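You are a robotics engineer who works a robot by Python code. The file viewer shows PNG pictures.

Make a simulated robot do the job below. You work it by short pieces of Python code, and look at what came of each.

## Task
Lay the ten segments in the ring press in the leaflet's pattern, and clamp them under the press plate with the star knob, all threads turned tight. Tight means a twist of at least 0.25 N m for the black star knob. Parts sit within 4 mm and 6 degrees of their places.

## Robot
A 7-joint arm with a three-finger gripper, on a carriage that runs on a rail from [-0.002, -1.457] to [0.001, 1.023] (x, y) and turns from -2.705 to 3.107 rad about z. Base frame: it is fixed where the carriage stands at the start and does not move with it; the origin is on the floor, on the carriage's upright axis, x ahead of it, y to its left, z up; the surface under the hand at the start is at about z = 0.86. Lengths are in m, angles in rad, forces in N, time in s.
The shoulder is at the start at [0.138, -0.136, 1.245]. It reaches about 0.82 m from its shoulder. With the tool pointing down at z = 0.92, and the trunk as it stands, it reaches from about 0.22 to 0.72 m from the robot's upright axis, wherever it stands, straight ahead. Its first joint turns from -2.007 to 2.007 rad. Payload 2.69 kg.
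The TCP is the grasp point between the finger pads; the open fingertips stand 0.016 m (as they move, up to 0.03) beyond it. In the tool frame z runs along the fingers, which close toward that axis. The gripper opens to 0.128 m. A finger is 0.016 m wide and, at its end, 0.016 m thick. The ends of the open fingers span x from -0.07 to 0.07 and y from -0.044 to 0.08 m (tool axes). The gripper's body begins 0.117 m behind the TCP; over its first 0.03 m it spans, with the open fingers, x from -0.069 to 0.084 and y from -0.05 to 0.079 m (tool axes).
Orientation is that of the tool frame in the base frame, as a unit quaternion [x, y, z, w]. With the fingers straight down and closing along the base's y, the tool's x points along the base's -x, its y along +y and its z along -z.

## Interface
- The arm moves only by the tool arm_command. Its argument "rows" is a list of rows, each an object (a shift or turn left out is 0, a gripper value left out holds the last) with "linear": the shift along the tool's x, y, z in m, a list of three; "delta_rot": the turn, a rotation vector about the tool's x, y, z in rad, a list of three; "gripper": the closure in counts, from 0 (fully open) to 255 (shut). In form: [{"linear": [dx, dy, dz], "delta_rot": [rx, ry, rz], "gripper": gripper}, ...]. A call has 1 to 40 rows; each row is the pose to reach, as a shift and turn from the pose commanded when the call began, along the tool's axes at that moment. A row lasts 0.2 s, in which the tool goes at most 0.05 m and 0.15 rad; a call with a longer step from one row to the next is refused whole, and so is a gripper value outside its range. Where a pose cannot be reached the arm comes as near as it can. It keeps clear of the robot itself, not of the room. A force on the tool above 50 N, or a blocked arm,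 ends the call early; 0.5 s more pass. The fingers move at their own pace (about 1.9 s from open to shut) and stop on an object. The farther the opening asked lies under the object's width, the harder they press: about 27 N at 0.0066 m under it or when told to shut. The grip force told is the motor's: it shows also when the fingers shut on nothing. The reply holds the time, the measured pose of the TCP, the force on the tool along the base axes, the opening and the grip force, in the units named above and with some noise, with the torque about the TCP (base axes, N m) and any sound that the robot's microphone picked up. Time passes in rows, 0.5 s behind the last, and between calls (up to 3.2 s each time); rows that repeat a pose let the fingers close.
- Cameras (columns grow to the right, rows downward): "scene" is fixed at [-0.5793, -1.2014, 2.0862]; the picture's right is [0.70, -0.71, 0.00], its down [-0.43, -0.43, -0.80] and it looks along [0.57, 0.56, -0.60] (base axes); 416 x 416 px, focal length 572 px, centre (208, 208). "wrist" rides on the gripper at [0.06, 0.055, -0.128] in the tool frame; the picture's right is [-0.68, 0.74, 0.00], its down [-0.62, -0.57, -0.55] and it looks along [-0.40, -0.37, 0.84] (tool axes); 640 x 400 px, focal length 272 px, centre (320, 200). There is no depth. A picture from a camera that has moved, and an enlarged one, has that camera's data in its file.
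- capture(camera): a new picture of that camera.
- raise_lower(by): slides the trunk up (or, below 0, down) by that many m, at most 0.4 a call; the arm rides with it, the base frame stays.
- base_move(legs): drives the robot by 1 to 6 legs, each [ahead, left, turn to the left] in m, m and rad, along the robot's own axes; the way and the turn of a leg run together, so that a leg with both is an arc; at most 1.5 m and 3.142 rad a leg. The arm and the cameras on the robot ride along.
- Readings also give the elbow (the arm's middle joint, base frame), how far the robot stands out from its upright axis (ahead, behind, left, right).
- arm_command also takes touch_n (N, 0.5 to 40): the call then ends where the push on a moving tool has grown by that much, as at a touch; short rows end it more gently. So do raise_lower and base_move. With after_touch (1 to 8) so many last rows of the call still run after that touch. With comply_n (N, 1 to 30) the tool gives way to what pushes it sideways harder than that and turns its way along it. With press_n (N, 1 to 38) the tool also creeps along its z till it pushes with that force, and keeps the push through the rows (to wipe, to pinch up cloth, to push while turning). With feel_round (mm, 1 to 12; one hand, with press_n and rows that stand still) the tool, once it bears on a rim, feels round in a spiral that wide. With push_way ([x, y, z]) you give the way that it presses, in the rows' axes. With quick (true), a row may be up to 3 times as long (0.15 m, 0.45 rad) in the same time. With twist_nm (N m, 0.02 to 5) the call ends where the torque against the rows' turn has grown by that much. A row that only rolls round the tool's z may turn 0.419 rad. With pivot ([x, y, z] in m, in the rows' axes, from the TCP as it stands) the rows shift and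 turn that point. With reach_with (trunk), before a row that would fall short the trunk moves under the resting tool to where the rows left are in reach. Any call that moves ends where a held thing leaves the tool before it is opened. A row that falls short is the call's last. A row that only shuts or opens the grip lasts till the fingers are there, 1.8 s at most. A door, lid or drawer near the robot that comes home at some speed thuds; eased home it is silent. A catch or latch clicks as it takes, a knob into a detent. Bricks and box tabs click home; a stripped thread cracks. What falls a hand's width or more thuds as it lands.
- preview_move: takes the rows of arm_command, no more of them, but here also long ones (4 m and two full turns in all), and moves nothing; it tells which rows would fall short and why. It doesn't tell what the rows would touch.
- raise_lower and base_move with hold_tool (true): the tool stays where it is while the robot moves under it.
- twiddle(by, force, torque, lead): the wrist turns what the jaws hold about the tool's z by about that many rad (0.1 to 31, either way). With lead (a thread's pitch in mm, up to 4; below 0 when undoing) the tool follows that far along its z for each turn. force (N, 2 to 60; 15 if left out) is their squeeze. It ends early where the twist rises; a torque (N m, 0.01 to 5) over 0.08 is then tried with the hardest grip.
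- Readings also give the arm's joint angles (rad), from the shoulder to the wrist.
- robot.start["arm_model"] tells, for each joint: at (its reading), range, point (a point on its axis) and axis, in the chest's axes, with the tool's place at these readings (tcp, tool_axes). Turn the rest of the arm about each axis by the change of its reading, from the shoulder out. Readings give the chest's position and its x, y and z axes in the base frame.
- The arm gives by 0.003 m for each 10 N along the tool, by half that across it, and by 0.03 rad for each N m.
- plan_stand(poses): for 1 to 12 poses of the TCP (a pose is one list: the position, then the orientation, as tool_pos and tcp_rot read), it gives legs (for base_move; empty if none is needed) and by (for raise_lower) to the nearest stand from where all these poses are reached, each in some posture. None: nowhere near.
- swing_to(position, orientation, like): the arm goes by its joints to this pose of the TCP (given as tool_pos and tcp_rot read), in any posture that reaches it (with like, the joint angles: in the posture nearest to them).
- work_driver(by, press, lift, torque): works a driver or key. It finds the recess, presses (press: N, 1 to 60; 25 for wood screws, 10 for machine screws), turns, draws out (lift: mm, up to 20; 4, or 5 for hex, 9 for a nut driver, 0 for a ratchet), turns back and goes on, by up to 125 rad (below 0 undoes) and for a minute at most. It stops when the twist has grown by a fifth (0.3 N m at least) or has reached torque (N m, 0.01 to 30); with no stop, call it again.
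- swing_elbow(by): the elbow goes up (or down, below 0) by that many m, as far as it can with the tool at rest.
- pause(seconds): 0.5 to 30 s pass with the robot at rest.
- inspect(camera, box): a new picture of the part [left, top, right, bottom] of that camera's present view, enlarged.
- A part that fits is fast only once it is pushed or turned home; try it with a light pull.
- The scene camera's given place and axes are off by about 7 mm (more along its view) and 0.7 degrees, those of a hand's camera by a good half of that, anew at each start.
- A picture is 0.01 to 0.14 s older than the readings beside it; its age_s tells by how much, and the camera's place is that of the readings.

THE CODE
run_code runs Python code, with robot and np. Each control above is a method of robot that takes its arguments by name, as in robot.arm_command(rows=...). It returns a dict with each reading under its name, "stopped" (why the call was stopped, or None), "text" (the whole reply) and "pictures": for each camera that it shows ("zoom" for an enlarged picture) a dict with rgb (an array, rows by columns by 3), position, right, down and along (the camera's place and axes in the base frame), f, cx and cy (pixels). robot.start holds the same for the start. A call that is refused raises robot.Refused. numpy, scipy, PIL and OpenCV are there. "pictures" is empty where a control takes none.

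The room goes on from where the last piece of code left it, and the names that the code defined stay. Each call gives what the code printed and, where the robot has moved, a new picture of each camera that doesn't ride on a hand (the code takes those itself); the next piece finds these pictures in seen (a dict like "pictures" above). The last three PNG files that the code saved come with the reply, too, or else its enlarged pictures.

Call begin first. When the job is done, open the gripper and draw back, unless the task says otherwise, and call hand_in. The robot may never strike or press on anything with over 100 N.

Request:
begin()

```text
The code runs in /workdir/runs/start0.
t: 0.0
tool_pos: [0.3898, -0.2839, 1.1765]
tcp_rot: [0.0, 1.0, 0.0, -0.001]
wrist_force: [-0.4, -0.4, 0.2]
torque: [-0.01, -0.02, 0.02]
grip_width: 0.128
finger_force: 0.0
joint angles: [1.049, -0.52, 0.131, 1.977, -0.335, 1.215, -0.864]
elbow: [0.2002, -0.1713, 1.5466]
trunk travel left (down, up): [-0.882, 0.108]
robot x, y, heading: [0.0016, 0.0009, -0.004]
stands out: [0.469, 0.218, 1.234, 1.667]
chest position: [0.0001, 0.0002, 1.2654]
chest axes: [[1.0, 0.0, 0.0], [0.0, 1.0, 0.0], [0.0, 0.0, 1.0]]
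at 0 s; pictures: scene
```

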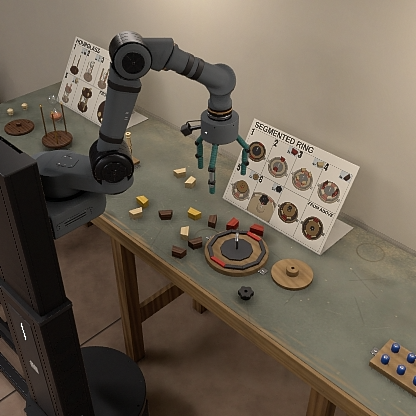

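```python
from PIL import Image
import numpy as np, cv2
def save(p,name,scale=1):
    im=Image.fromarray(p['rgb'])
    if scale!=1: im=im.resize((int(im.width*scale),int(im.height*scale)),Image.LANCZOS)
    im.save(name)
print(robot.start.keys())
print(robot.start['arm_model'])
r=robot.inspect(camera='scene',box=[225,115,365,255]); save(r['pictures']['zoom'],'a.png'); print(r['text']); print({k:v for k,v in r['pictures']['zoom'].items() if k!='rgb'}, r['pictures']['zoom']['rgb'].shape)
r=robot.inspect(camera='scene',box=[120,150,320,320]); save(r['pictures']['zoom'],'b.png')
r=robot.capture(camera='wrist'); save(r['pictures']['wrist'],'c.png',2); print({k:v for k,v in r['pictures']['wrist'].items() if k!='rgb'})
```

```text
dict_keys(['stopped', 'text', 't', 'tool_pos', 'tcp_rot', 'wrist_force', 'torque', 'grip_width', 'finger_force', 'joint angles', 'elbow', 'trunk travel left (down, up)', 'robot x, y, heading', 'stands out', 'chest position', 'chest axes', 'pictures', 'arm_model'])
{'at': [1.04859, -0.51958, 0.13038, 1.97693, -0.33475, 1.21527, -0.86394], 'range': [[-1.95477, 1.95477], [-2.35619, 2.35619], [-0.31416, 2.70526], [0.03491, 2.56563], [-2.86234, 2.86234], [-2.86234, 2.86234], [-3.00197, 3.00197]], 'point': [[0.06, 0.0, -0.1], [0.1383, -0.1361, -0.02], [0.1383, -0.1361, 0.0], [0.2006, -0.1725, 0.2802], [0.2714, -0.2139, 0.2723], [0.389, -0.2827, 0.1912], [0.389, -0.2827, 0.1212]], 'axis': [[0.0, 0.0, -1.0], [0.0, 0.0, -1.0], [0.5048, 0.8633, 0.0], [0.5048, 0.8633, 0.0], [0.742, -0.4338, -0.5112], [0.6584, 0.5624, -0.5001], [0.0001, 0.0, -1.0]], 'slides': [False, False, False, False, False, False, False], 'tcp': [0.3891, -0.2827, -0.0888], 'tool_axes': [[-1.0, 0.0, -0.0001], [0.0, 1.0, 0.0], [0.0001, 0.0, -1.0]]}
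2.97 times; it has an f, cx and cy of its own
{'position': array([-0.5793, -1.2014,  2.0862]), 'right': array([ 0.7042, -0.71  ,  0.    ]), 'down': array([-0.4293, -0.4258, -0.7965]), 'along': array([ 0.5655,  0.5609, -0.6046]), 'f': 1698.1, 'cx': -50.5, 'cy': 276.3, 'age_s': 0.032} (416, 416, 3)
{'position': array([ 0.3282, -0.2281,  1.3058]), 'right': array([6.77e-01, 7.36e-01, 5.00e-04]), 'down': array([ 0.6156, -0.5668,  0.5475]), 'along': array([ 0.4033, -0.3703, -0.8368]), 'f': 271.8, 'cx': 320.0, 'cy': 200.0, 'age_s': 0.029}
at 0 s; pictures: a.png, b.png, c.png
```

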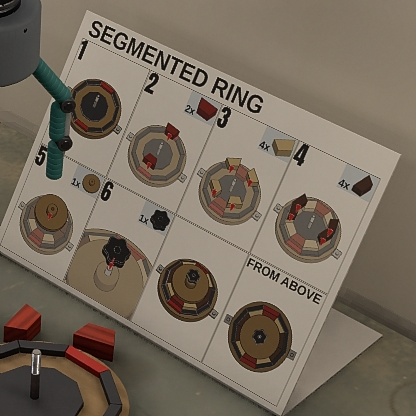

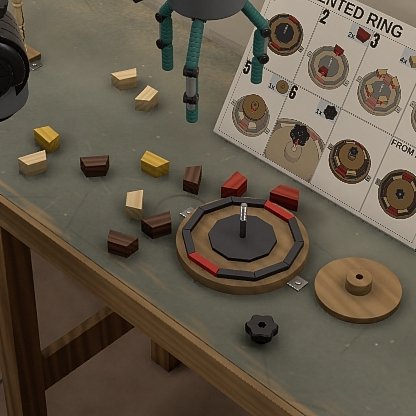

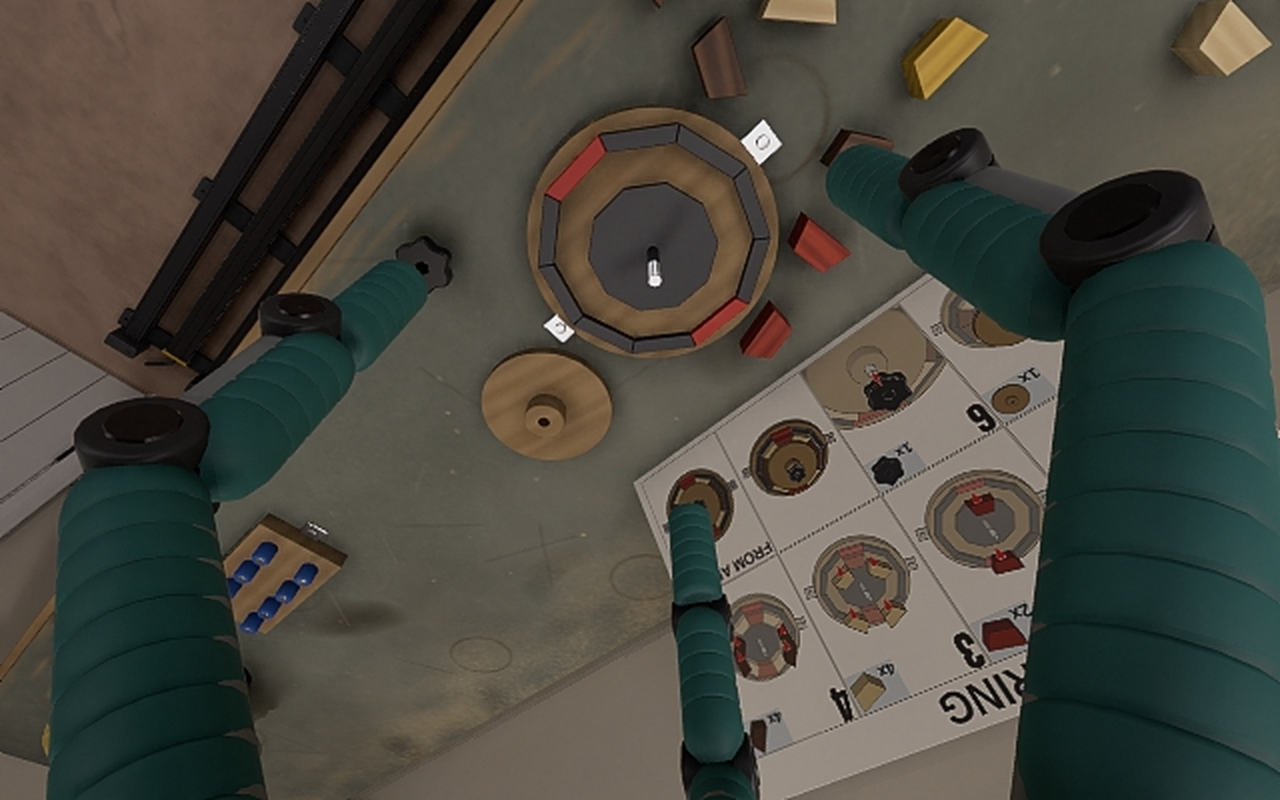

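```python
def mosaic(ims,cols,name):
    w=max(i.shape[1] for i in ims);h=max(i.shape[0] for i in ims)
    rows=(len(ims)+cols-1)//cols
    M=np.zeros((rows*h,cols*w,3),np.uint8)
    for k,i in enumerate(ims):
        M[(k//cols)*h:(k//cols)*h+i.shape[0],(k%cols)*w:(k%cols)*w+i.shape[1]]=i
    Image.fromarray(M).save(name)
ims=[]
for box in [[235,125,305,195],[285,145,355,215],[225,165,295,235],[275,185,345,255]]:
    r=robot.inspect(camera='scene',box=box); ims.append(cv2.resize(r['pictures']['zoom']['rgb'],None,fx=1.7,fy=1.7,interpolation=cv2.INTER_CUBIC))
mosaic(ims,2,'a.png')
r=robot.inspect(camera='wrist',box=[315,140,545,390]); save(r['pictures']['zoom'],'b.png',2); print(r['pictures']['zoom']['rgb'].shape)
```

```text
(400, 640, 3)
at 0 s; pictures: a.png, b.png
```

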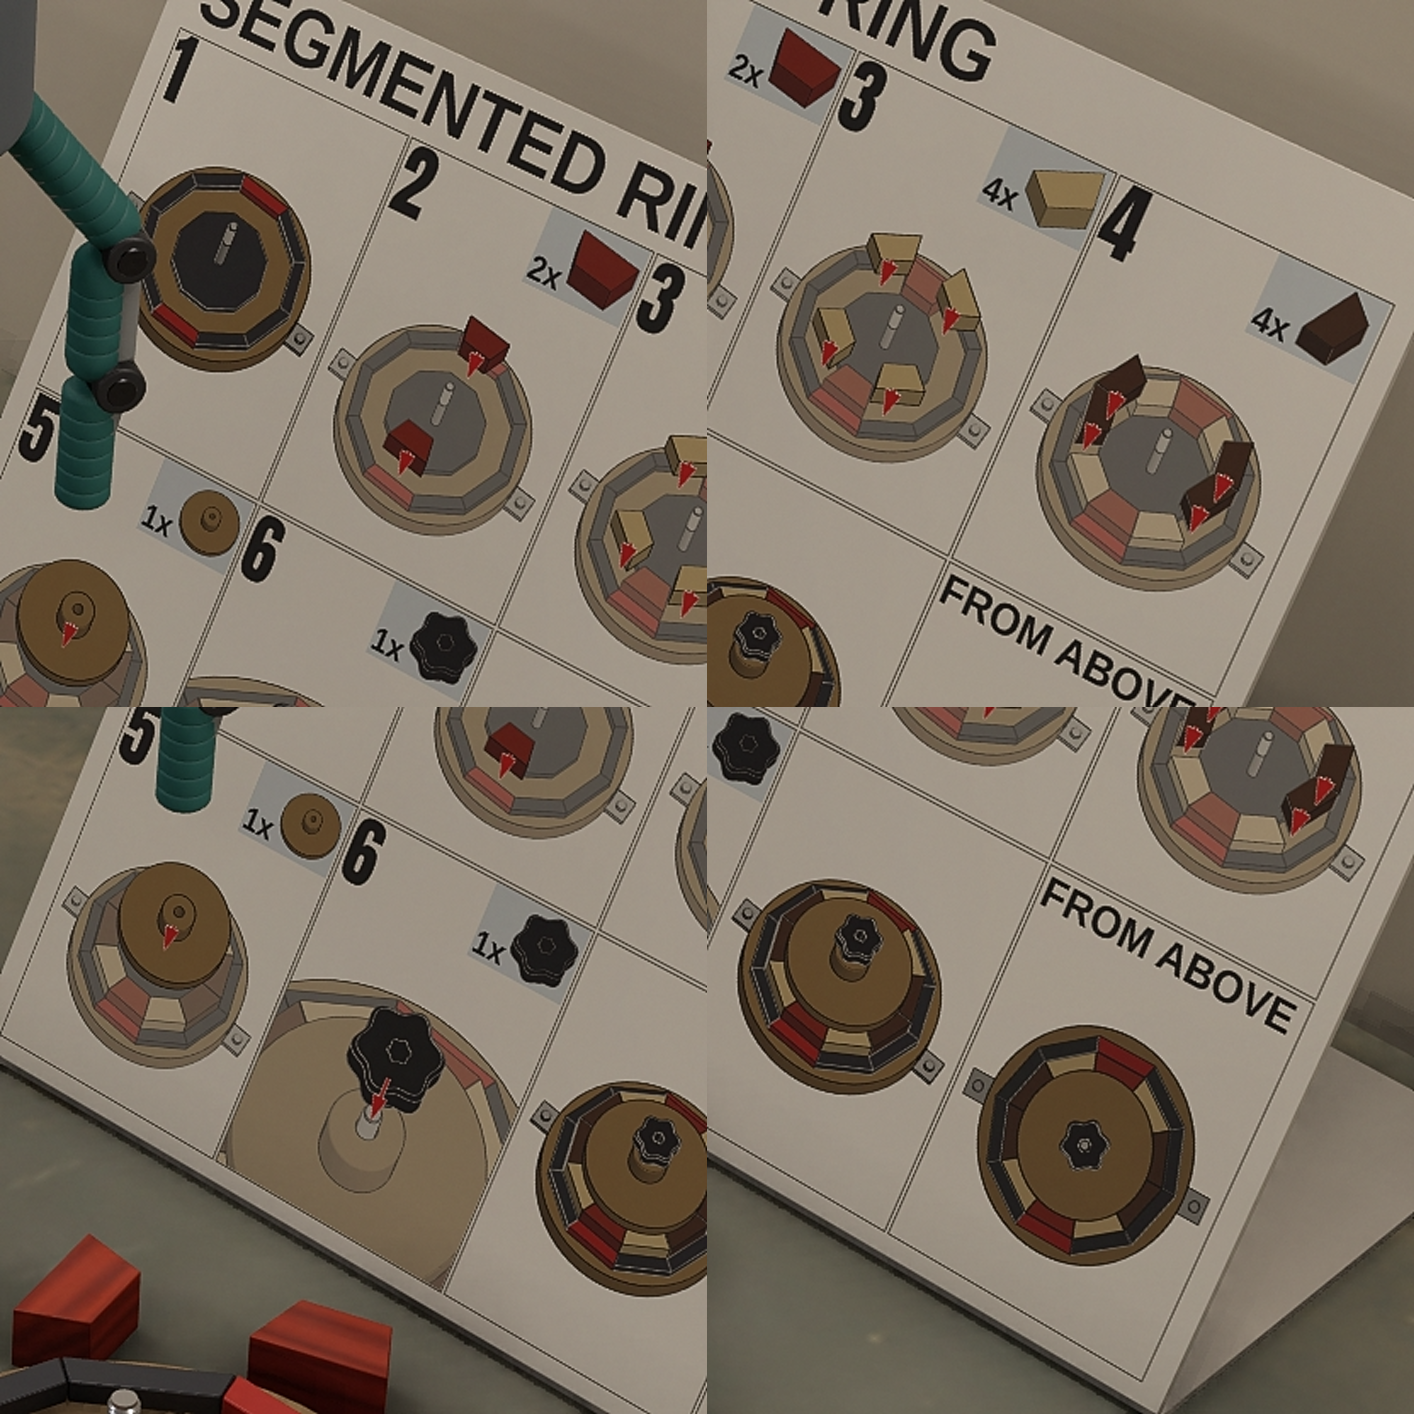

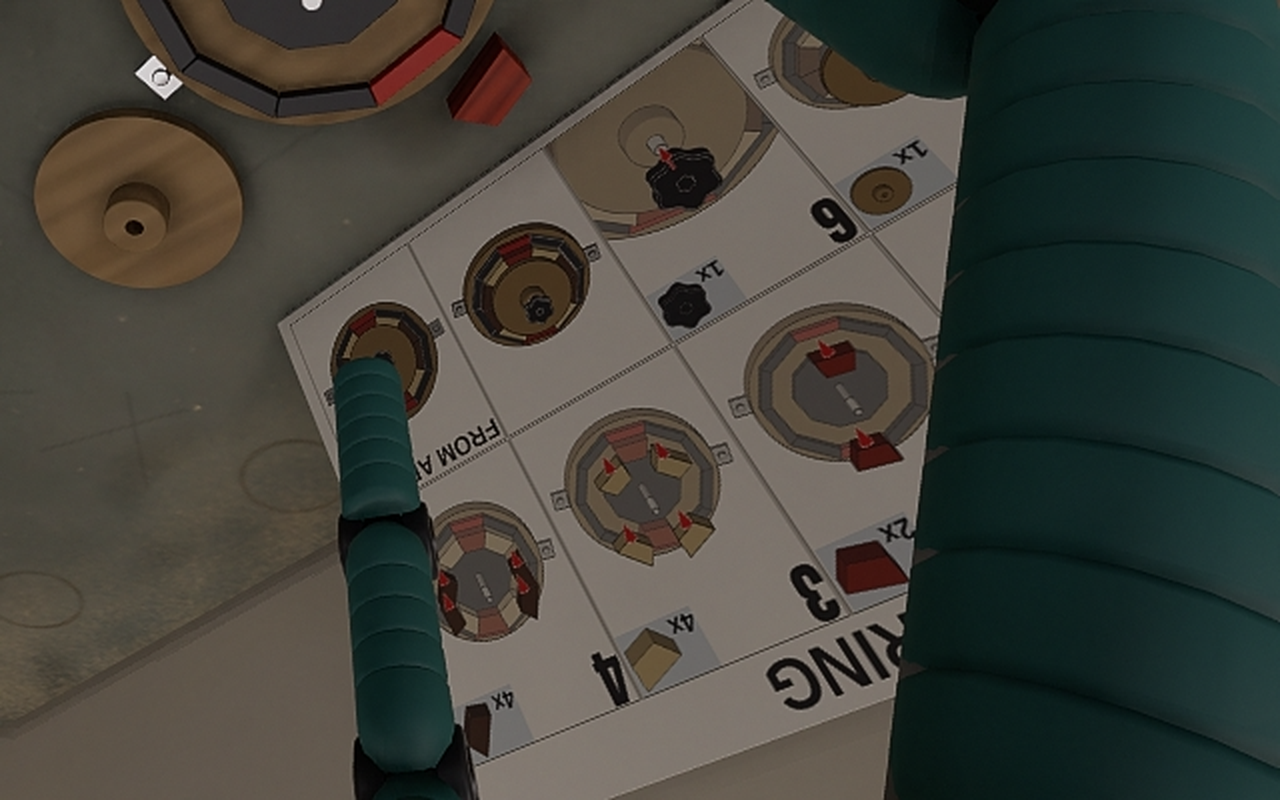

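```python
from scipy.spatial.transform import Rotation as Rot
import time
def ray(p,u,v):
    d=np.array(p['along'])+(u-p['cx'])/p['f']*np.array(p['right'])+(v-p['cy'])/p['f']*np.array(p['down'])
    return np.array(p['position']),d/np.linalg.norm(d)
def onz(p,u,v,z):
    o,d=ray(p,u,v); return o+d*(z-o[2])/d[2]
def proj(p,X):
    X=np.atleast_2d(X)-np.array(p['position'])
    z=X@np.array(p['along'])
    return np.stack([p['cx']+p['f']*(X@np.array(p['right']))/z,p['cy']+p['f']*(X@np.array(p['down']))/z],1)
r=robot.capture(camera='wrist'); w0=r['pictures']['wrist']; print(r.keys()); print(r['text'])
for n,(u,v,z) in dict(rod=(654,250,.885),plate=(547,403,.87),knob=(424,262,.88),red1=(820,240,.87),red2=(767,330,.87),d1=(718,58,.87),y1=(945,57,.87),l=(1220,38,.87)).items():
    print(n,onz(w0,u/2,v/2,z).round(3))
s0=robot.start['pictures']['scene']
for n,(u,v) in dict(rod=(243,235),plate=(359,290),knob=(261,328),r1=(234,185),r2=(285,197),d1=(157,224),d2=(123,243),d3=(192,179),d4=(95,165),l1=(135,204),l2=(33,162),l3=(124,78),l4=(146,98),y1=(155,163),y2=(47,138)).items():
    print(n,onz(s0,120+u*200/416,135+v*200/416,.872).round(3))
```

```text
dict_keys(['stopped', 'text', 'taken', 'pictures'])
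taken
rod [ 0.435 -0.311  0.885]
plate [ 0.48  -0.489  0.87 ]
knob [ 0.319 -0.454  0.88 ]
red1 [ 0.523 -0.211  0.87 ]
red2 [ 0.56  -0.288  0.87 ]
d1 [ 0.37  -0.194  0.87 ]
y1 [ 0.474 -0.081  0.87 ]
l [0.588 0.059 0.87 ]
rod [ 0.471 -0.291  0.872]
plate [ 0.5   -0.494  0.872]
knob [ 0.342 -0.443  0.872]
r1 [ 0.551 -0.197  0.872]
r2 [ 0.587 -0.276  0.872]
d1 [ 0.395 -0.178  0.872]
d2 [ 0.327 -0.172  0.872]
d3 [ 0.514 -0.137  0.872]
d4 [0.427 0.004 0.872]
l1 [ 0.405 -0.118  0.872]
l2 [0.36  0.083 0.872]
l3 [0.639 0.16  0.872]
l4 [0.623 0.085 0.872]
y1 [ 0.502 -0.063  0.872]
y2 [0.42  0.118 0.872]
at 0 s; pictures: none, as the robot has not moved
```

```python
S={'last':robot.start,'grip':0}
def upd(r):
    if 'tool_pos' in r: S['last']=r
    return r
def pose():
    r=S['last']; return np.array(r['tool_pos'],float),Rot.from_quat(r['tcp_rot'])
def Rdown(yaw=0.):
    # yaw about base z from the standard pose (tool y along +y)
    return Rot.from_euler('z',yaw)*Rot.from_quat([0,1,0,0])
def rows_to(p,R,grip=None,step=0.04,rstep=0.13,p0=None,R0=None,nmin=1):
    pc,Rc=pose()
    if p0 is None: p0,R0=pc,Rc
    p=np.array(p,float)
    dv=(R0.inv()*R).as_rotvec()
    n=int(max(nmin,np.ceil(np.linalg.norm(p-p0)/step),np.ceil(np.linalg.norm(dv)/rstep)))
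    rows=[]
    for k in range(1,n+1):
        s=k/n
        pk=p0+(p-p0)*s; Rk=R0*Rot.from_rotvec(dv*s)
        row={'linear':Rc.inv().apply(pk-pc).tolist(),'delta_rot':(Rc.inv()*Rk).as_rotvec().tolist()}
        if grip is not None: row['gripper']=grip
        rows.append(row)
    return rows
def show(r):
    print('pos',np.round(r['tool_pos'],4),'q',np.round(r['tcp_rot'],3),'F',r['wrist_force'],'T',r['torque'],'w',r['grip_width'],'ff',r['finger_force'],'stop',r['stopped'])
def goto(p,R=None,grip=None,step=0.04,rstep=0.13,hold=1,verbose=True,**kw):
    if R is None: R=pose()[1]
    rows=rows_to(p,R,grip,step,rstep)
    if len(rows)+hold>40:
        pc,Rc=pose(); dv=(Rc.inv()*R).as_rotvec()
        r=goto((pc+np.array(p))/2,Rc*Rot.from_rotvec(dv/2),grip,step,rstep,0,False,**kw)
        if r['stopped']: show(r); return r
        return goto(p,R,grip,step,rstep,hold,verbose,**kw)
    rows+= [dict(rows[-1]) for _ in range(hold)]
    r=upd(robot.arm_command(rows=rows,**kw))
    if verbose or r['stopped']: show(r)
    return r
def prev(p,R):
    pc,Rc=pose()
    r=robot.preview_move(rows=[{'linear':Rc.inv().apply(np.array(p)-pc).tolist(),'delta_rot':(Rc.inv()*R).as_rotvec().tolist()}])
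    return r['text']
def cap():
    return robot.capture(camera='wrist')['pictures']['wrist']
def zoom(box,cam='wrist'):
    return robot.inspect(camera=cam,box=[int(round(b)) for b in box])['pictures']['zoom']
r=goto([0.42,-0.28,1.10],Rdown(0)); print(r['text'])
print(np.array(r['tool_pos']),r['tcp_rot'])
w=cap(); save(w,'a.png',2)
```

```text
pos [ 0.42   -0.2786  1.099 ] q [ 0.     1.     0.    -0.001] F [0.0, 0.0, 0.6] T [-0.01, -0.02, -0.01] w 0.128 ff 0.0 stop None
t: 1.2
tool_pos: [0.42, -0.2786, 1.099]
tcp_rot: [0.0, 1.0, 0.0, -0.001]
wrist_force: [0.0, 0.0, 0.6]
torque: [-0.01, -0.02, -0.01]
grip_width: 0.128
finger_force: 0.0
joint angles: [1.004, -0.511, 0.333, 2.056, -0.23, 0.876, -0.721]
elbow: [0.2547, -0.1928, 1.5237]
joints allow a turn about the tool's z of: [4.014, -2.269]
trunk travel left (down, up): [-0.882, 0.108]
robot x, y, heading: [0.0016, 0.0009, -0.004]
stands out: [0.499, 0.218, 1.234, 1.667]
chest position: [-0.0004, 0.0004, 1.2654]
chest axes: [[1.0, 0.0, 0.0005], [0.0, 1.0, -0.0002], [-0.0005, 0.0002, 1.0]]
[ 0.42   -0.2786  1.099 ] [0.0, 1.0, 0.0, -0.001]
at 1 s; pictures: scene, a.png
```

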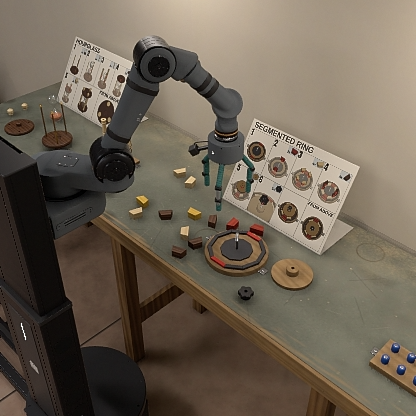

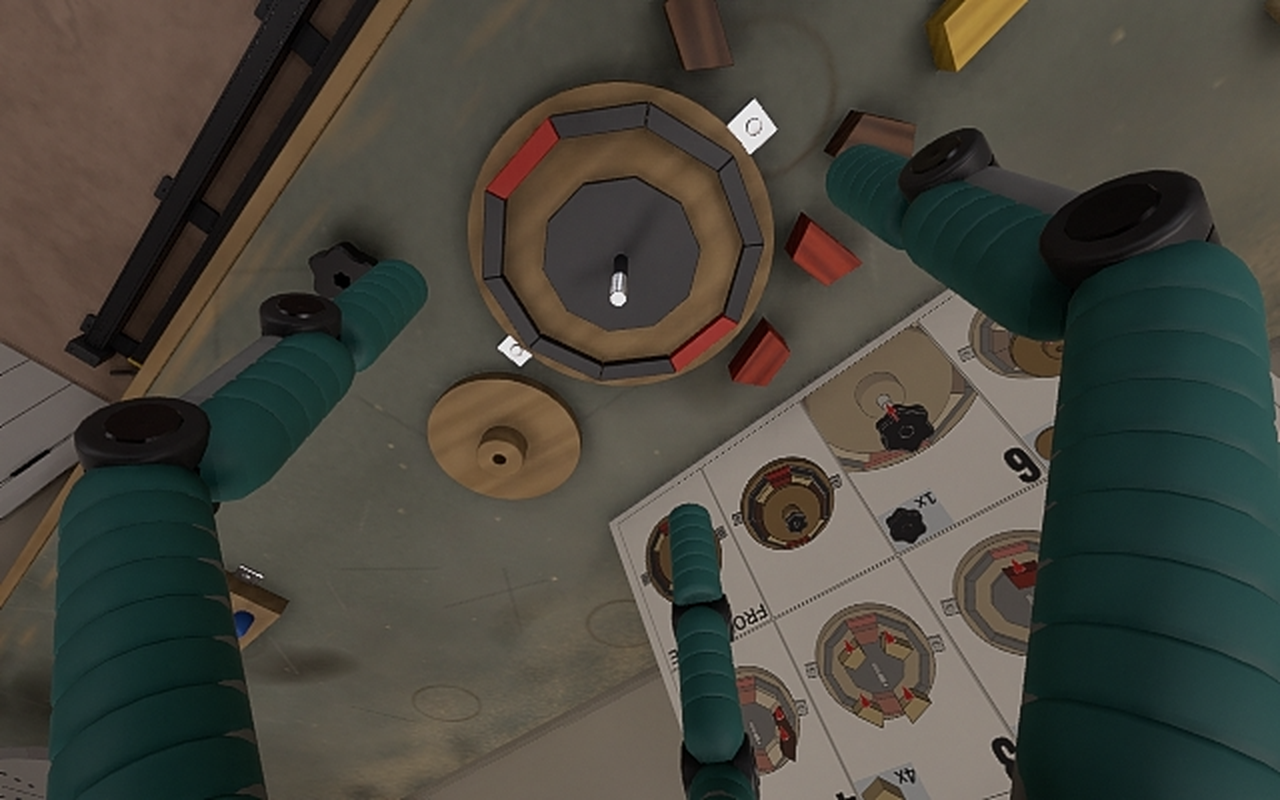

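```python
def meanpose(n=4):
    ps=[];qs=[]
    for i in range(n):
        r=upd(robot.pause(seconds=0.5)); ps.append(r['tool_pos']); qs.append(r['tcp_rot'])
    return np.array(ps),np.array(qs)
ps,qs=meanpose(6); print(ps,qs)
V=[]
def zoom_at(w,X,half):
    u,v=proj(w,X)[0]
    hw=half*1.6; hh=half
    l=np.clip(u-hw,0,640-2*hw); t=np.clip(v-hh,0,400-2*hh)
    return zoom([l,t,l+2*hw,t+2*hh])
C0=np.array([0.44,-0.305,0.88])
def view(tag,X=C0,half=100):
    w=cap(); z=zoom_at(w,X,half)
    V.append(dict(tag=tag,w=w,z=z,pose=pose())); return V[-1]
view('y0')
for yaw in [1.0,2.0]:
    goto([0.43,-0.30,1.06],Rdown(yaw),rstep=0.14,hold=2); view('y%.1f'%yaw)
mosaic([v['z']['rgb'] for v in V]+[V[-1]['w']['rgb']],2,'a.png')
for v in V: print(v['w']['position'],v['w']['along'],v['z']['f'],v['z']['cx'],v['z']['cy'])
```

```text
[[ 0.4202 -0.2788  1.0989]
 [ 0.4204 -0.2788  1.0989]
 [ 0.4204 -0.2788  1.0989]
 [ 0.4204 -0.2788  1.0989]
 [ 0.4204 -0.2788  1.0989]
 [ 0.4204 -0.2788  1.0989]] [[ 0.     1.     0.    -0.001]
 [ 0.     1.     0.    -0.001]
 [ 0.     1.     0.    -0.001]
 [ 0.     1.     0.    -0.001]
 [ 0.     1.     0.    -0.001]
 [ 0.     1.     0.    -0.001]]
pos [ 0.4284 -0.3005  1.0611] q [-0.479  0.878 -0.001  0.   ] F [0.0, 0.7, -0.9] T [0.01, 0.02, 0.01] w 0.128 ff 0.1 stop None
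pos [ 0.4303 -0.2996  1.0593] q [ 0.843 -0.538  0.001  0.   ] F [-0.3, 0.9, 0.7] T [0.03, -0.02, -0.02] w 0.128 ff 0.0 stop None
[ 0.3603 -0.2254  1.228 ] [ 0.4048 -0.3705 -0.836 ] 543.6 328.0 350.0
[ 0.3503 -0.3211  1.189 ] [ 0.5313  0.1396 -0.8356] 543.6 332.0 366.0
[ 0.4059 -0.3772  1.1908] [ 0.1674  0.5213 -0.8368] 543.6 338.0 386.0
at 9 s; pictures: scene, a.png
```

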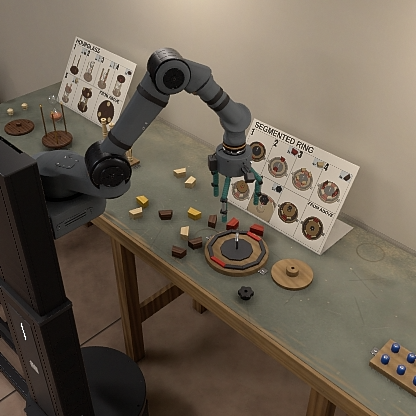

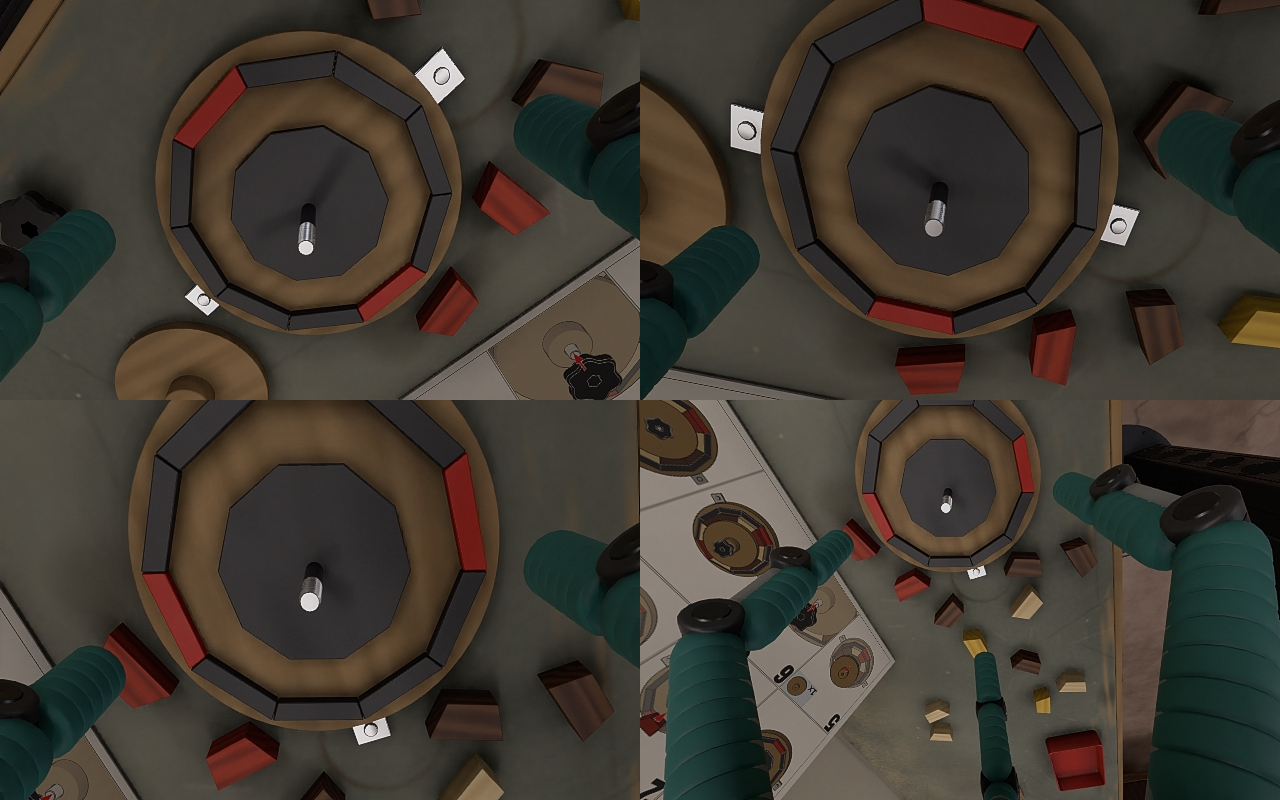

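```python
def Cam_to_tcp(Xlook,yaw,z,frac=0.35):
    # put TCP so that Xlook is near the picture's middle (a bit above)
    R=Rdown(yaw); co=R.apply([0.06,0.055,-0.128]); d=R.apply([-0.74,-0.68,0]); d/=np.linalg.norm(d)
    h=z+0.128-Xlook[2]
    cam=np.array(Xlook[:2])-d[:2]*h*frac
    return np.array([cam[0]-co[0],cam[1]-co[1],z])
for yaw in [0.8,-0.4,-1.5,-2.6,-3.6]:
    p=Cam_to_tcp(C0,yaw,1.05,0.38); print(p)
    goto(p,Rdown(yaw),rstep=0.14,hold=3); view('y%.1f'%yaw)
mosaic([v['z']['rgb'] for v in V[3:]]+[V[-1]['w']['rgb']],2,'a.png')
```

```text
[ 0.4081998 -0.3067095  1.05     ]
pos [ 0.4084 -0.3057  1.0523] q [-0.385  0.923 -0.001  0.   ] F [0.5, -0.4, -0.1] T [-0.01, 0.01, 0.0] w 0.128 ff 0.1 stop None
[ 0.42688363 -0.27598042  1.05      ]
pos [ 0.427  -0.2758  1.0476] q [0.196 0.981 0.    0.   ] F [0.7, -1.2, -0.1] T [-0.02, -0.05, 0.0] w 0.128 ff 0.2 stop None
[ 0.45991293 -0.28014743  1.05      ]
pos [ 0.4602 -0.279   1.0517] q [0.683 0.731 0.004 0.001] F [-0.1, -0.3, 0.0] T [0.0, -0.03, 0.01] w 0.128 ff 0.0 stop None
[ 0.47118122 -0.31147352  1.05      ]
pos [ 0.4715 -0.3121  1.0499] q [ 0.963  0.269 -0.003  0.   ] F [-0.2, 0.2, -0.5] T [-0.01, -0.02, -0.03] w 0.128 ff 0.1 stop None
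[ 0.45140001 -0.33473575  1.05      ]
pos [ 0.451  -0.3352  1.0486] q [ 0.974 -0.229 -0.002 -0.002] F [-0.7, 0.2, 0.2] T [-0.03, 0.01, 0.0] w 0.128 ff 0.0 stop None
at 20 s; pictures: scene, a.png
```

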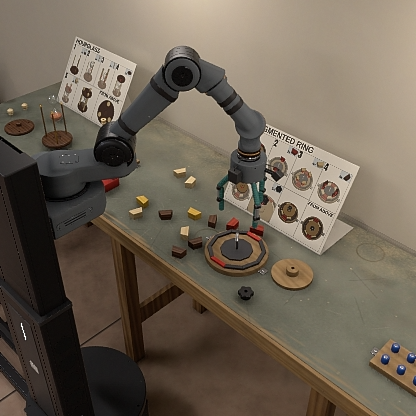

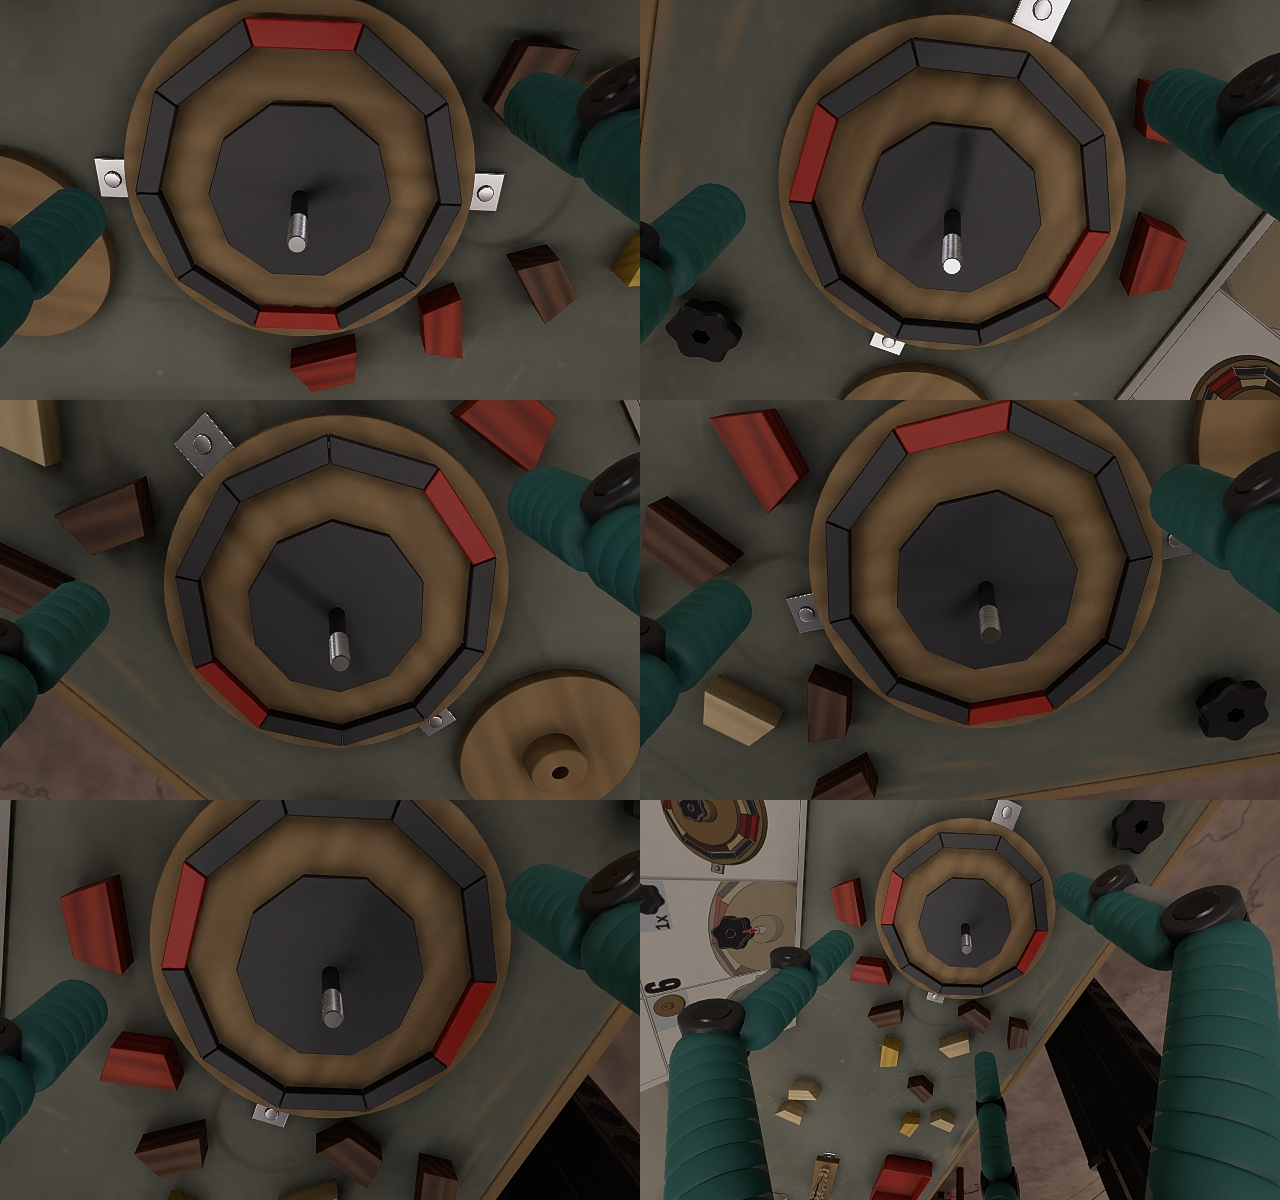

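```python
from scipy.optimize import least_squares
for v in V:
    p,R=v['pose']; w=v['w']
    Rc=np.array([w['right'],w['down'],w['along']]).T
    print(v['tag'],(R.inv().apply(np.array(w['position'])-p)*1000).round(1),(R.inv().as_matrix()@Rc).round(3).tolist())
def corr(p,c):
    # c: 3 shift (camera axes), 3 rotvec (camera axes)
    Rc=np.array([p['right'],p['down'],p['along']],float).T
    U,_,Vt=np.linalg.svd(Rc); Rc=U@Vt
    q=dict(p); q['position']=np.array(p['position'])+Rc@c[:3]
    Rn=Rc@Rot.from_rotvec(c[3:6]).as_matrix()
    q['right'],q['down'],q['along']=Rn.T
    return q
rod=[(306,247),(294,228),(310,201),(297,243),(312,265),(340,262),(351,234),(333,219)]
def tri(ps,uvs):
    A=np.zeros((3,3));b=np.zeros(3)
    for p,(u,v) in zip(ps,uvs):
        o,d=ray(p,u,v); M=np.eye(3)-np.outer(d,d); A+=M; b+=M@o
    return np.linalg.solve(A,b)
X=tri([v['z'] for v in V],rod); print(X,[ (proj(v['z'],X)[0]-uv).round(1) for v,uv in zip(V,rod)])
# near red mark, outer top corners
ca={0:(238,69),3:(364,24),4:(179,104),5:(262,329),6:(413,312),7:(494,182)}
cb={0:(174,140),3:(245,17),4:(150,201),5:(197,269),6:(330,325),7:(450,268)}
for c in (ca,cb):
    X=tri([V[k]['z'] for k in c],list(c.values())); print(X,[ (proj(V[k]['z'],X)[0]-uv).round(1) for k,uv in c.items()])
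save(V[3]['z'],'a.png',2.5); save(V[5]['z'],'b.png',2.5)
```

```text
y0 [  60.4   53.4 -129. ] [[-0.675, -0.615, -0.406], [0.737, -0.565, -0.37], [-0.002, -0.55, 0.835]]
y1.0 [  59.7   54.3 -127.9] [[-0.675, -0.617, -0.406], [0.738, -0.564, -0.37], [-0.001, -0.549, 0.836]]
y2.0 [  60.3   54.7 -131.5] [[-0.678, -0.615, -0.404], [0.735, -0.567, -0.37], [-0.001, -0.548, 0.837]]
y0.8 [  60.3   52.2 -129. ] [[-0.674, -0.616, -0.408], [0.739, -0.563, -0.37], [-0.002, -0.551, 0.835]]
y-0.4 [  58.7   52.4 -129.2] [[-0.677, -0.615, -0.403], [0.736, -0.566, -0.371], [0.0, -0.548, 0.836]]
y-1.5 [  57.3   54.2 -127.1] [[-0.677, -0.615, -0.405], [0.736, -0.565, -0.372], [-0.001, -0.55, 0.835]]
y-2.6 [  59.1   56.2 -128.8] [[-0.676, -0.617, -0.403], [0.737, -0.565, -0.371], [0.001, -0.548, 0.837]]
y-3.6 [  60.2   55.1 -129. ] [[-0.675, -0.618, -0.402], [0.738, -0.564, -0.371], [0.002, -0.547, 0.837]]
[ 0.44029389 -0.3181173   0.93596584] [array([-3.2,  0.6]), array([-3.7,  0.6]), array([-3.7,  2.9]), array([-4. , -2.1]), array([-2.9, -0.5]), array([-3.2, -2. ]), array([-5.2,  1.9]), array([-4. , -0.2])]
[ 0.35043055 -0.31960837  0.86991495] [array([-35.4,  35.2]), array([-64.4,  -4.4]), array([-15.9,  48.4]), array([-34.7, -35.1]), array([-45.3,   1.9]), array([-27.6,  41.4])]
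[ 0.3599805  -0.31520596  0.91278772] [array([ 32.2, -14.3]), array([61.2, 35.4]), array([ 13.7, -23.9]), array([26.4, 47.7]), array([32.9, 15.8]), array([ 14.5, -11.5])]
at 20 s; pictures: a.png, b.png
```

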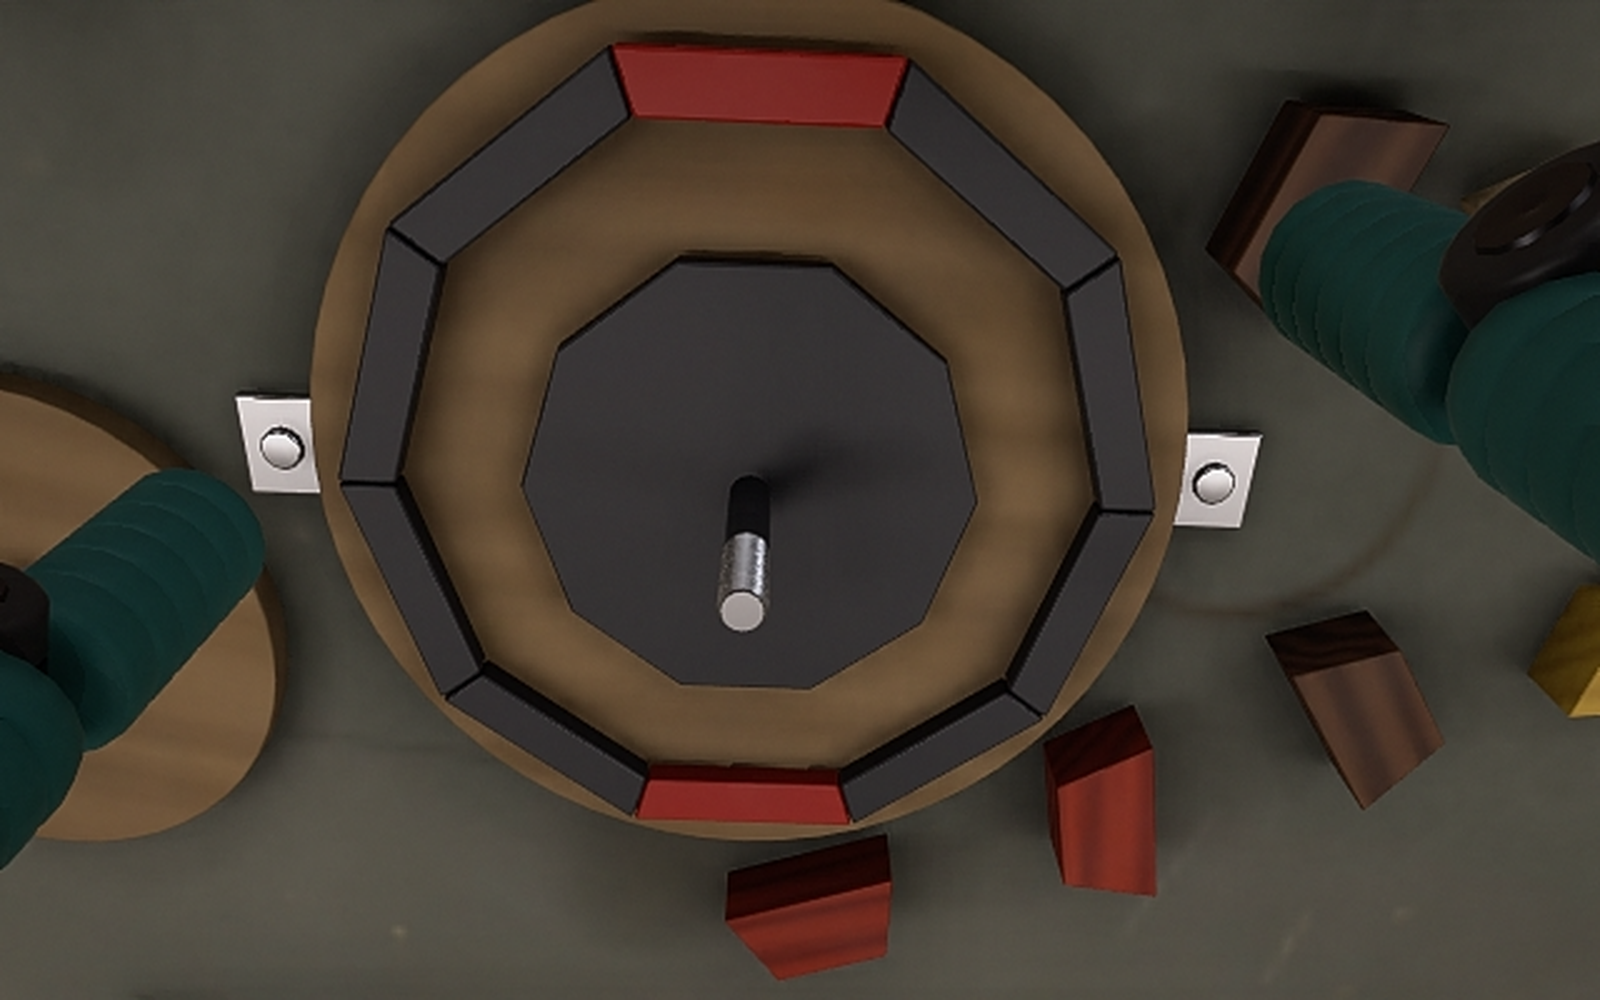

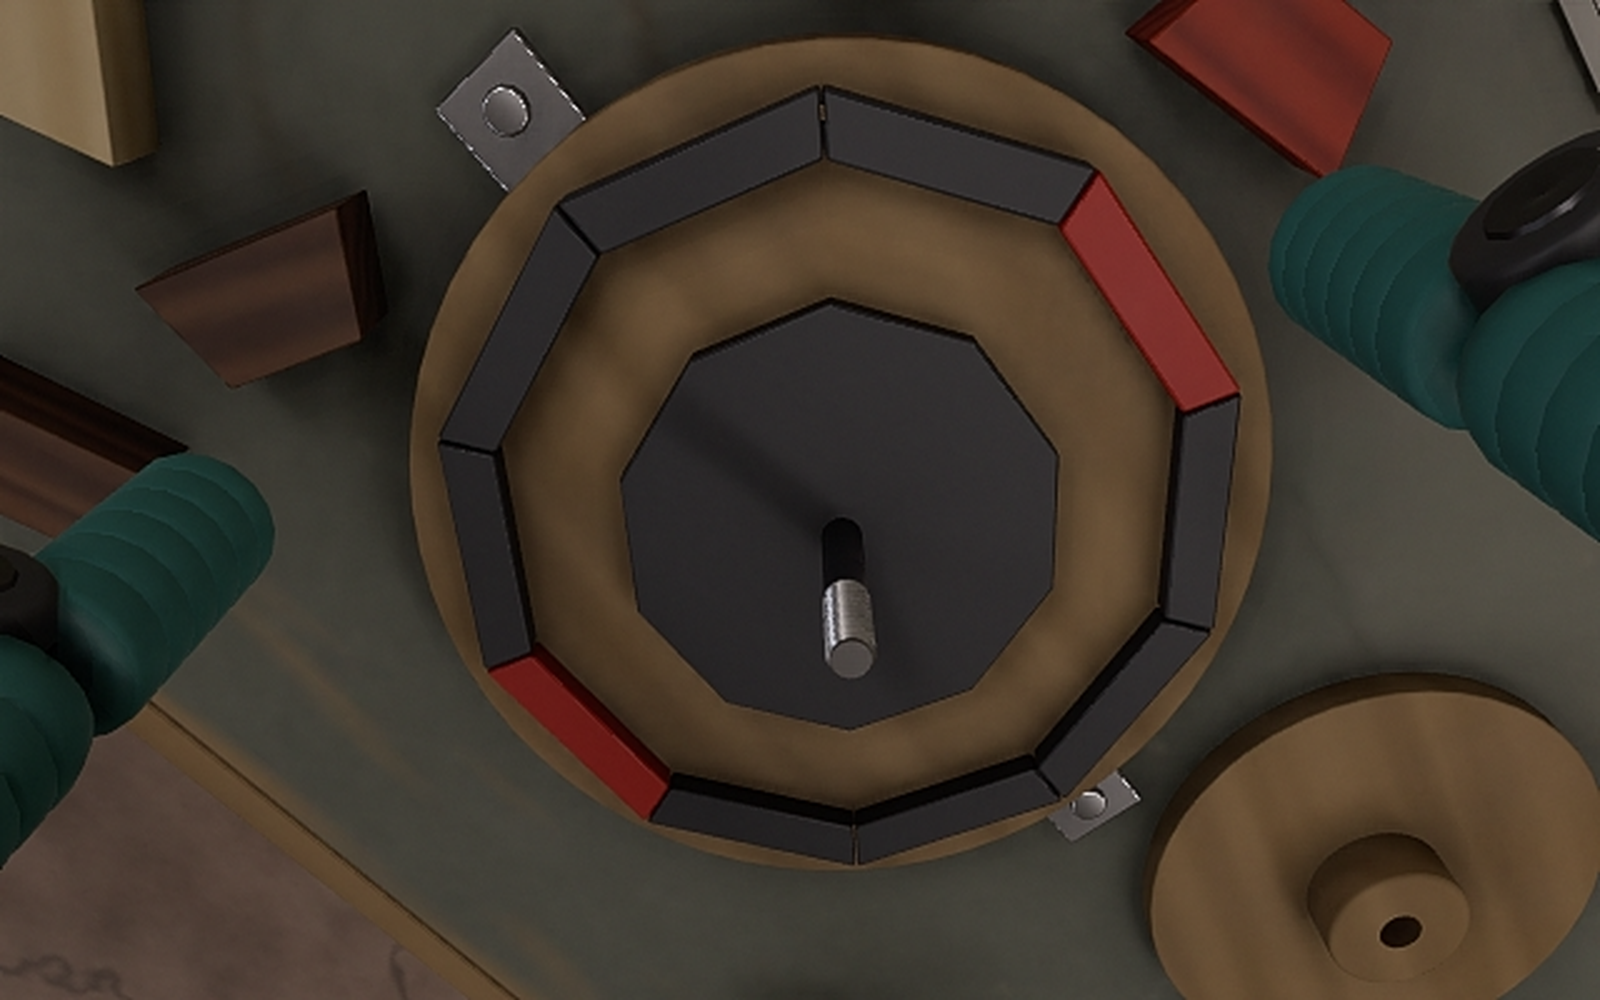

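```python
for i in range(3):
    w=cap(); r=upd(robot.pause(seconds=0.5)); print(w['position'],w['along'],r['tool_pos'],r['tcp_rot'],r['joint angles'])
# features from V3 picture
z=V[3]['z']
outer3=np.array([(611,44),(910,57),(1117,258),(1155,512),(1043,716),(851,824),(636,816),(446,696),(341,482),(388,230)])/2.5
inner3=np.array([(679,263),(832,266),(947,360),(978,503),(922,623),(811,689),(683,684),(572,610),(524,484),(558,352)])/2.5
for zz in (0.875,0.885):
    P=np.array([onz(z,u,v,zz) for u,v in outer3]); c=P.mean(0); print(c,np.linalg.norm(P-c,axis=1).round(4),np.degrees(np.arctan2(*(P-c)[:,1::-1].T)).round(1))
    P=np.array([onz(z,u,v,zz) for u,v in inner3]); c=P.mean(0); print(c,np.linalg.norm(P-c,axis=1).round(4),np.degrees(np.arctan2(*(P-c)[:,1::-1].T)).round(1))
```

```text
[ 0.4807 -0.412   1.1771] [-0.1974  0.5154 -0.8339] [0.451, -0.3352, 1.0487] [0.974, -0.228, -0.002, -0.001] [0.557, 0.22, 0.579, 1.873, -0.206, 0.806, 2.609]
[ 0.4808 -0.412   1.1771] [-0.1983  0.5149 -0.834 ] [0.451, -0.3352, 1.0486] [0.974, -0.228, -0.002, -0.002] [0.557, 0.22, 0.579, 1.873, -0.206, 0.806, 2.609]
[ 0.4808 -0.412   1.1771] [-0.1984  0.5149 -0.8339] [0.451, -0.3353, 1.0487] [0.974, -0.228, -0.002, -0.002] [0.557, 0.22, 0.579, 1.873, -0.206, 0.806, 2.609]
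[ 0.44116969 -0.31621272  0.875     ] [0.0955 0.0956 0.0946 0.0951 0.0944 0.0952 0.0949 0.0945 0.095  0.0948] [-161.5  162.7  126.6   90.7   54.7   18.5  -17.1  -53.3  -89.2 -124.8]
[ 0.44043531 -0.31615058  0.875     ] [0.0527 0.0533 0.0534 0.0532 0.0531 0.0533 0.053  0.0532 0.0527 0.0528] [-161.3  163.   127.7   90.5   54.5   18.6  -17.   -53.5  -89.6 -124.7]
[ 0.43749988 -0.31606208  0.885     ] [0.0923 0.0925 0.0915 0.0919 0.0913 0.0921 0.0918 0.0914 0.0919 0.0917] [-161.5  162.7  126.6   90.7   54.7   18.5  -17.1  -53.3  -89.2 -124.8]
[ 0.43678948 -0.31600197  0.885     ] [0.051  0.0516 0.0517 0.0514 0.0514 0.0515 0.0513 0.0515 0.0509 0.0511] [-161.3  163.   127.7   90.5   54.5   18.6  -17.   -53.5  -89.6 -124.7]
at 22 s; pictures: scene
```

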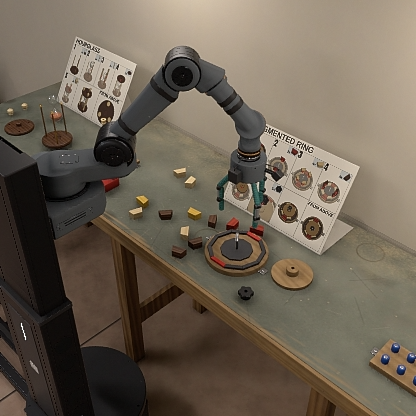

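```python
from scipy.ndimage import map_coordinates, gaussian_filter
def edge_pts(img,A,B,n=12,rng=8,sign=0,t0=0.2,t1=0.8,thr=2.0):
    # img: HxW or HxWxC float ; returns found points
    d=B-A; L=np.linalg.norm(d); d=d/L; nr=np.array([-d[1],d[0]])
    out=[]
    s=np.arange(-rng,rng+.01,0.25)
    for t in np.linspace(t0,t1,n):
        P=A+(B-A)*t
        if not(rng+2<P[0]<img.shape[1]-rng-2 and rng+2<P[1]<img.shape[0]-rng-2): continue
        prof=0
        for o in (-1.5,-.5,.5,1.5):
            Q=P+o*d+s[:,None]*nr-0.5
            if img.ndim==2: prof=prof+map_coordinates(img,[Q[:,1],Q[:,0]],order=1)[:,None]/4
            else: prof=prof+np.stack([map_coordinates(img[...,c],[Q[:,1],Q[:,0]],order=1) for c in range(img.shape[2])],1)/4
        g=np.gradient(gaussian_filter(prof,(2.5,0)),axis=0)*4
        g=np.linalg.norm(g,axis=1) if sign==0 else g[:,0]*sign
        k=np.argmax(g[2:-2])+2
        if g[k]<thr or k in (2,len(g)-3): continue
        den=g[k-1]-2*g[k]+g[k+1]; dk=0.5*(g[k-1]-g[k+1])/den if den<0 else 0
        out.append(P+(s[k]+dk*0.25)*nr)
    return np.array(out).reshape(-1,2)
def press_edges(m,cam):
    cx,cy,th,ao,ai,ac,zr,zf,zc=m[:9]
    E=[]
    for k in range(10):
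        a=th+k*np.pi/5; n=np.array([np.cos(a),np.sin(a),0]); t=np.array([-n[1],n[0],0]); c=np.array([cx,cy,0])
        for nm,ap,zt,sg in (('o',ao,zr,1),('i',ai,zr,-1),('c',ac,zc,1)):
            if nm!='c' and k%5==0: continue
            mid=c+ap*n; vis=sg*np.dot(cam-mid,n)>0
            zz=zf if vis else zt
            h=ap*np.tan(np.pi/10)
            E.append((nm,k,mid-h*t+[0,0,zz],mid+h*t+[0,0,zz],sg,vis))
    return E
m=np.array([0.4403,-0.3181,np.radians(0.7),0.0895,0.078,0.0505,0.879,0.871,0.875,0.936]); cc=np.zeros(6); cc[4]=0.006
def linedist(p,A,B,pts):
    a,b=proj(p,[A,B]); d=(b-a)/np.linalg.norm(b-a); return (pts-a)@np.array([-d[1],d[0]])
def collect(m,cams,rng):
    obs=[]
    for i,v in enumerate(V[:8]):
        p=cams[i]; im=v['z']['rgb'].astype(float); wood=(im[...,0]-im[...,2])
        for j,(nm,k,A,B,sg,vis) in enumerate(press_edges(m,p['position'])):
            a,b=proj(p,[A,B]); 
            mid=(A+B)/2; n=np.array([mid[0]-m[0],mid[1]-m[1],0]); n/=np.linalg.norm(n)
            o=proj(p,[mid+sg*n*0.002])[0]-proj(p,[mid])[0]; d=b-a
            sgn=np.sign(o@np.array([-d[1],d[0]]))
            pts=edge_pts(wood,a,b,n=6,rng=rng,sign=sgn,thr=2.5)
            if len(pts): obs.append((i,j,pts))
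    return obs
def resid(m,cams,obs):
    E=[press_edges(m,c['position']) for c in cams]; R=[]
    for i,j,pts in obs:
        R.append(linedist(cams[i],E[i][j][2],E[i][j][3],pts))
    for i,c in enumerate(cams): R.append((proj(c,[m[0],m[1],m[9]])[0]-np.array(rod[i])-0.3)*2)
    return np.concatenate(R)
dv=np.zeros((8,6))
def mk(x):
    return [corr(corr(v['z'],x[16+6*i:22+6*i]),x[10:16]) for i,v in enumerate(V[:8])]
x=np.r_[m,cc,dv.ravel()]
for rng in (10,6,4,3):
    obs=collect(x[:10],mk(x),rng)
    def f(x):
        d=x[16:].reshape(8,6)
        return np.r_[resid(x[:10],mk(x),obs),(d[:,:3]/0.0008).ravel()*.7,(d[:,3:]/0.0015).ravel()*.7,x[10:13]/0.004*.7,x[13:16]/0.007*.7]
    s=least_squares(f,x,loss='soft_l1',f_scale=0.7,x_scale=0.001,max_nfev=12); x=s.x
    rr=resid(x[:10],mk(x),obs); print(rng,len(rr),np.median(abs(rr)),x[:10].round(4),x[10:16].round(4))
print((x[16:].reshape(8,6)*1000).round(1))
```

```text
10 1237 0.07003438653548325 [ 0.4403 -0.3183  0.0128  0.0898  0.0773  0.0504  0.8778  0.8703  0.8757
  0.938 ] [-0.0034 -0.0001  0.0008 -0.0028  0.0055  0.0008]
6 1236 0.07143110909389963 [ 0.4403 -0.3182  0.0108  0.0887  0.0764  0.0498  0.8824  0.875   0.8803
  0.9421] [-0.0033  0.001   0.0008 -0.0043  0.0043  0.0025]
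4 1237 0.07166703821331193 [ 0.4403 -0.3182  0.0108  0.0887  0.0764  0.0498  0.8824  0.875   0.8803
  0.9421] [-0.0033  0.001   0.0008 -0.0043  0.0043  0.0025]
3 1238 0.07158253379819016 [ 0.4403 -0.3182  0.0109  0.0887  0.0764  0.0498  0.8824  0.8751  0.8803
  0.9421] [-0.0033  0.001   0.0008 -0.0043  0.0043  0.0025]
[[-0.3  0.1 -0.  -0.4 -0.2  0.1]
 [-0.2  0.1 -0.4 -0.7 -0.2 -0.2]
 [-0.2  0.1  0.6  0.   0.4  0.2]
 [-0.2 -0.6  0.   1.6 -0.4  0. ]
 [ 0.4  0.1 -0.  -0.5  0.3  0.1]
 [ 0.5 -0.3 -0.7  1.3 -0.2 -0.4]
 [-0.2  0.6  0.4  0.1  0.2  0.2]
 [ 0.2 -0.1  0.1 -0.9  0.4  0.1]]
at 22 s; pictures: none, as the robot has not moved
```

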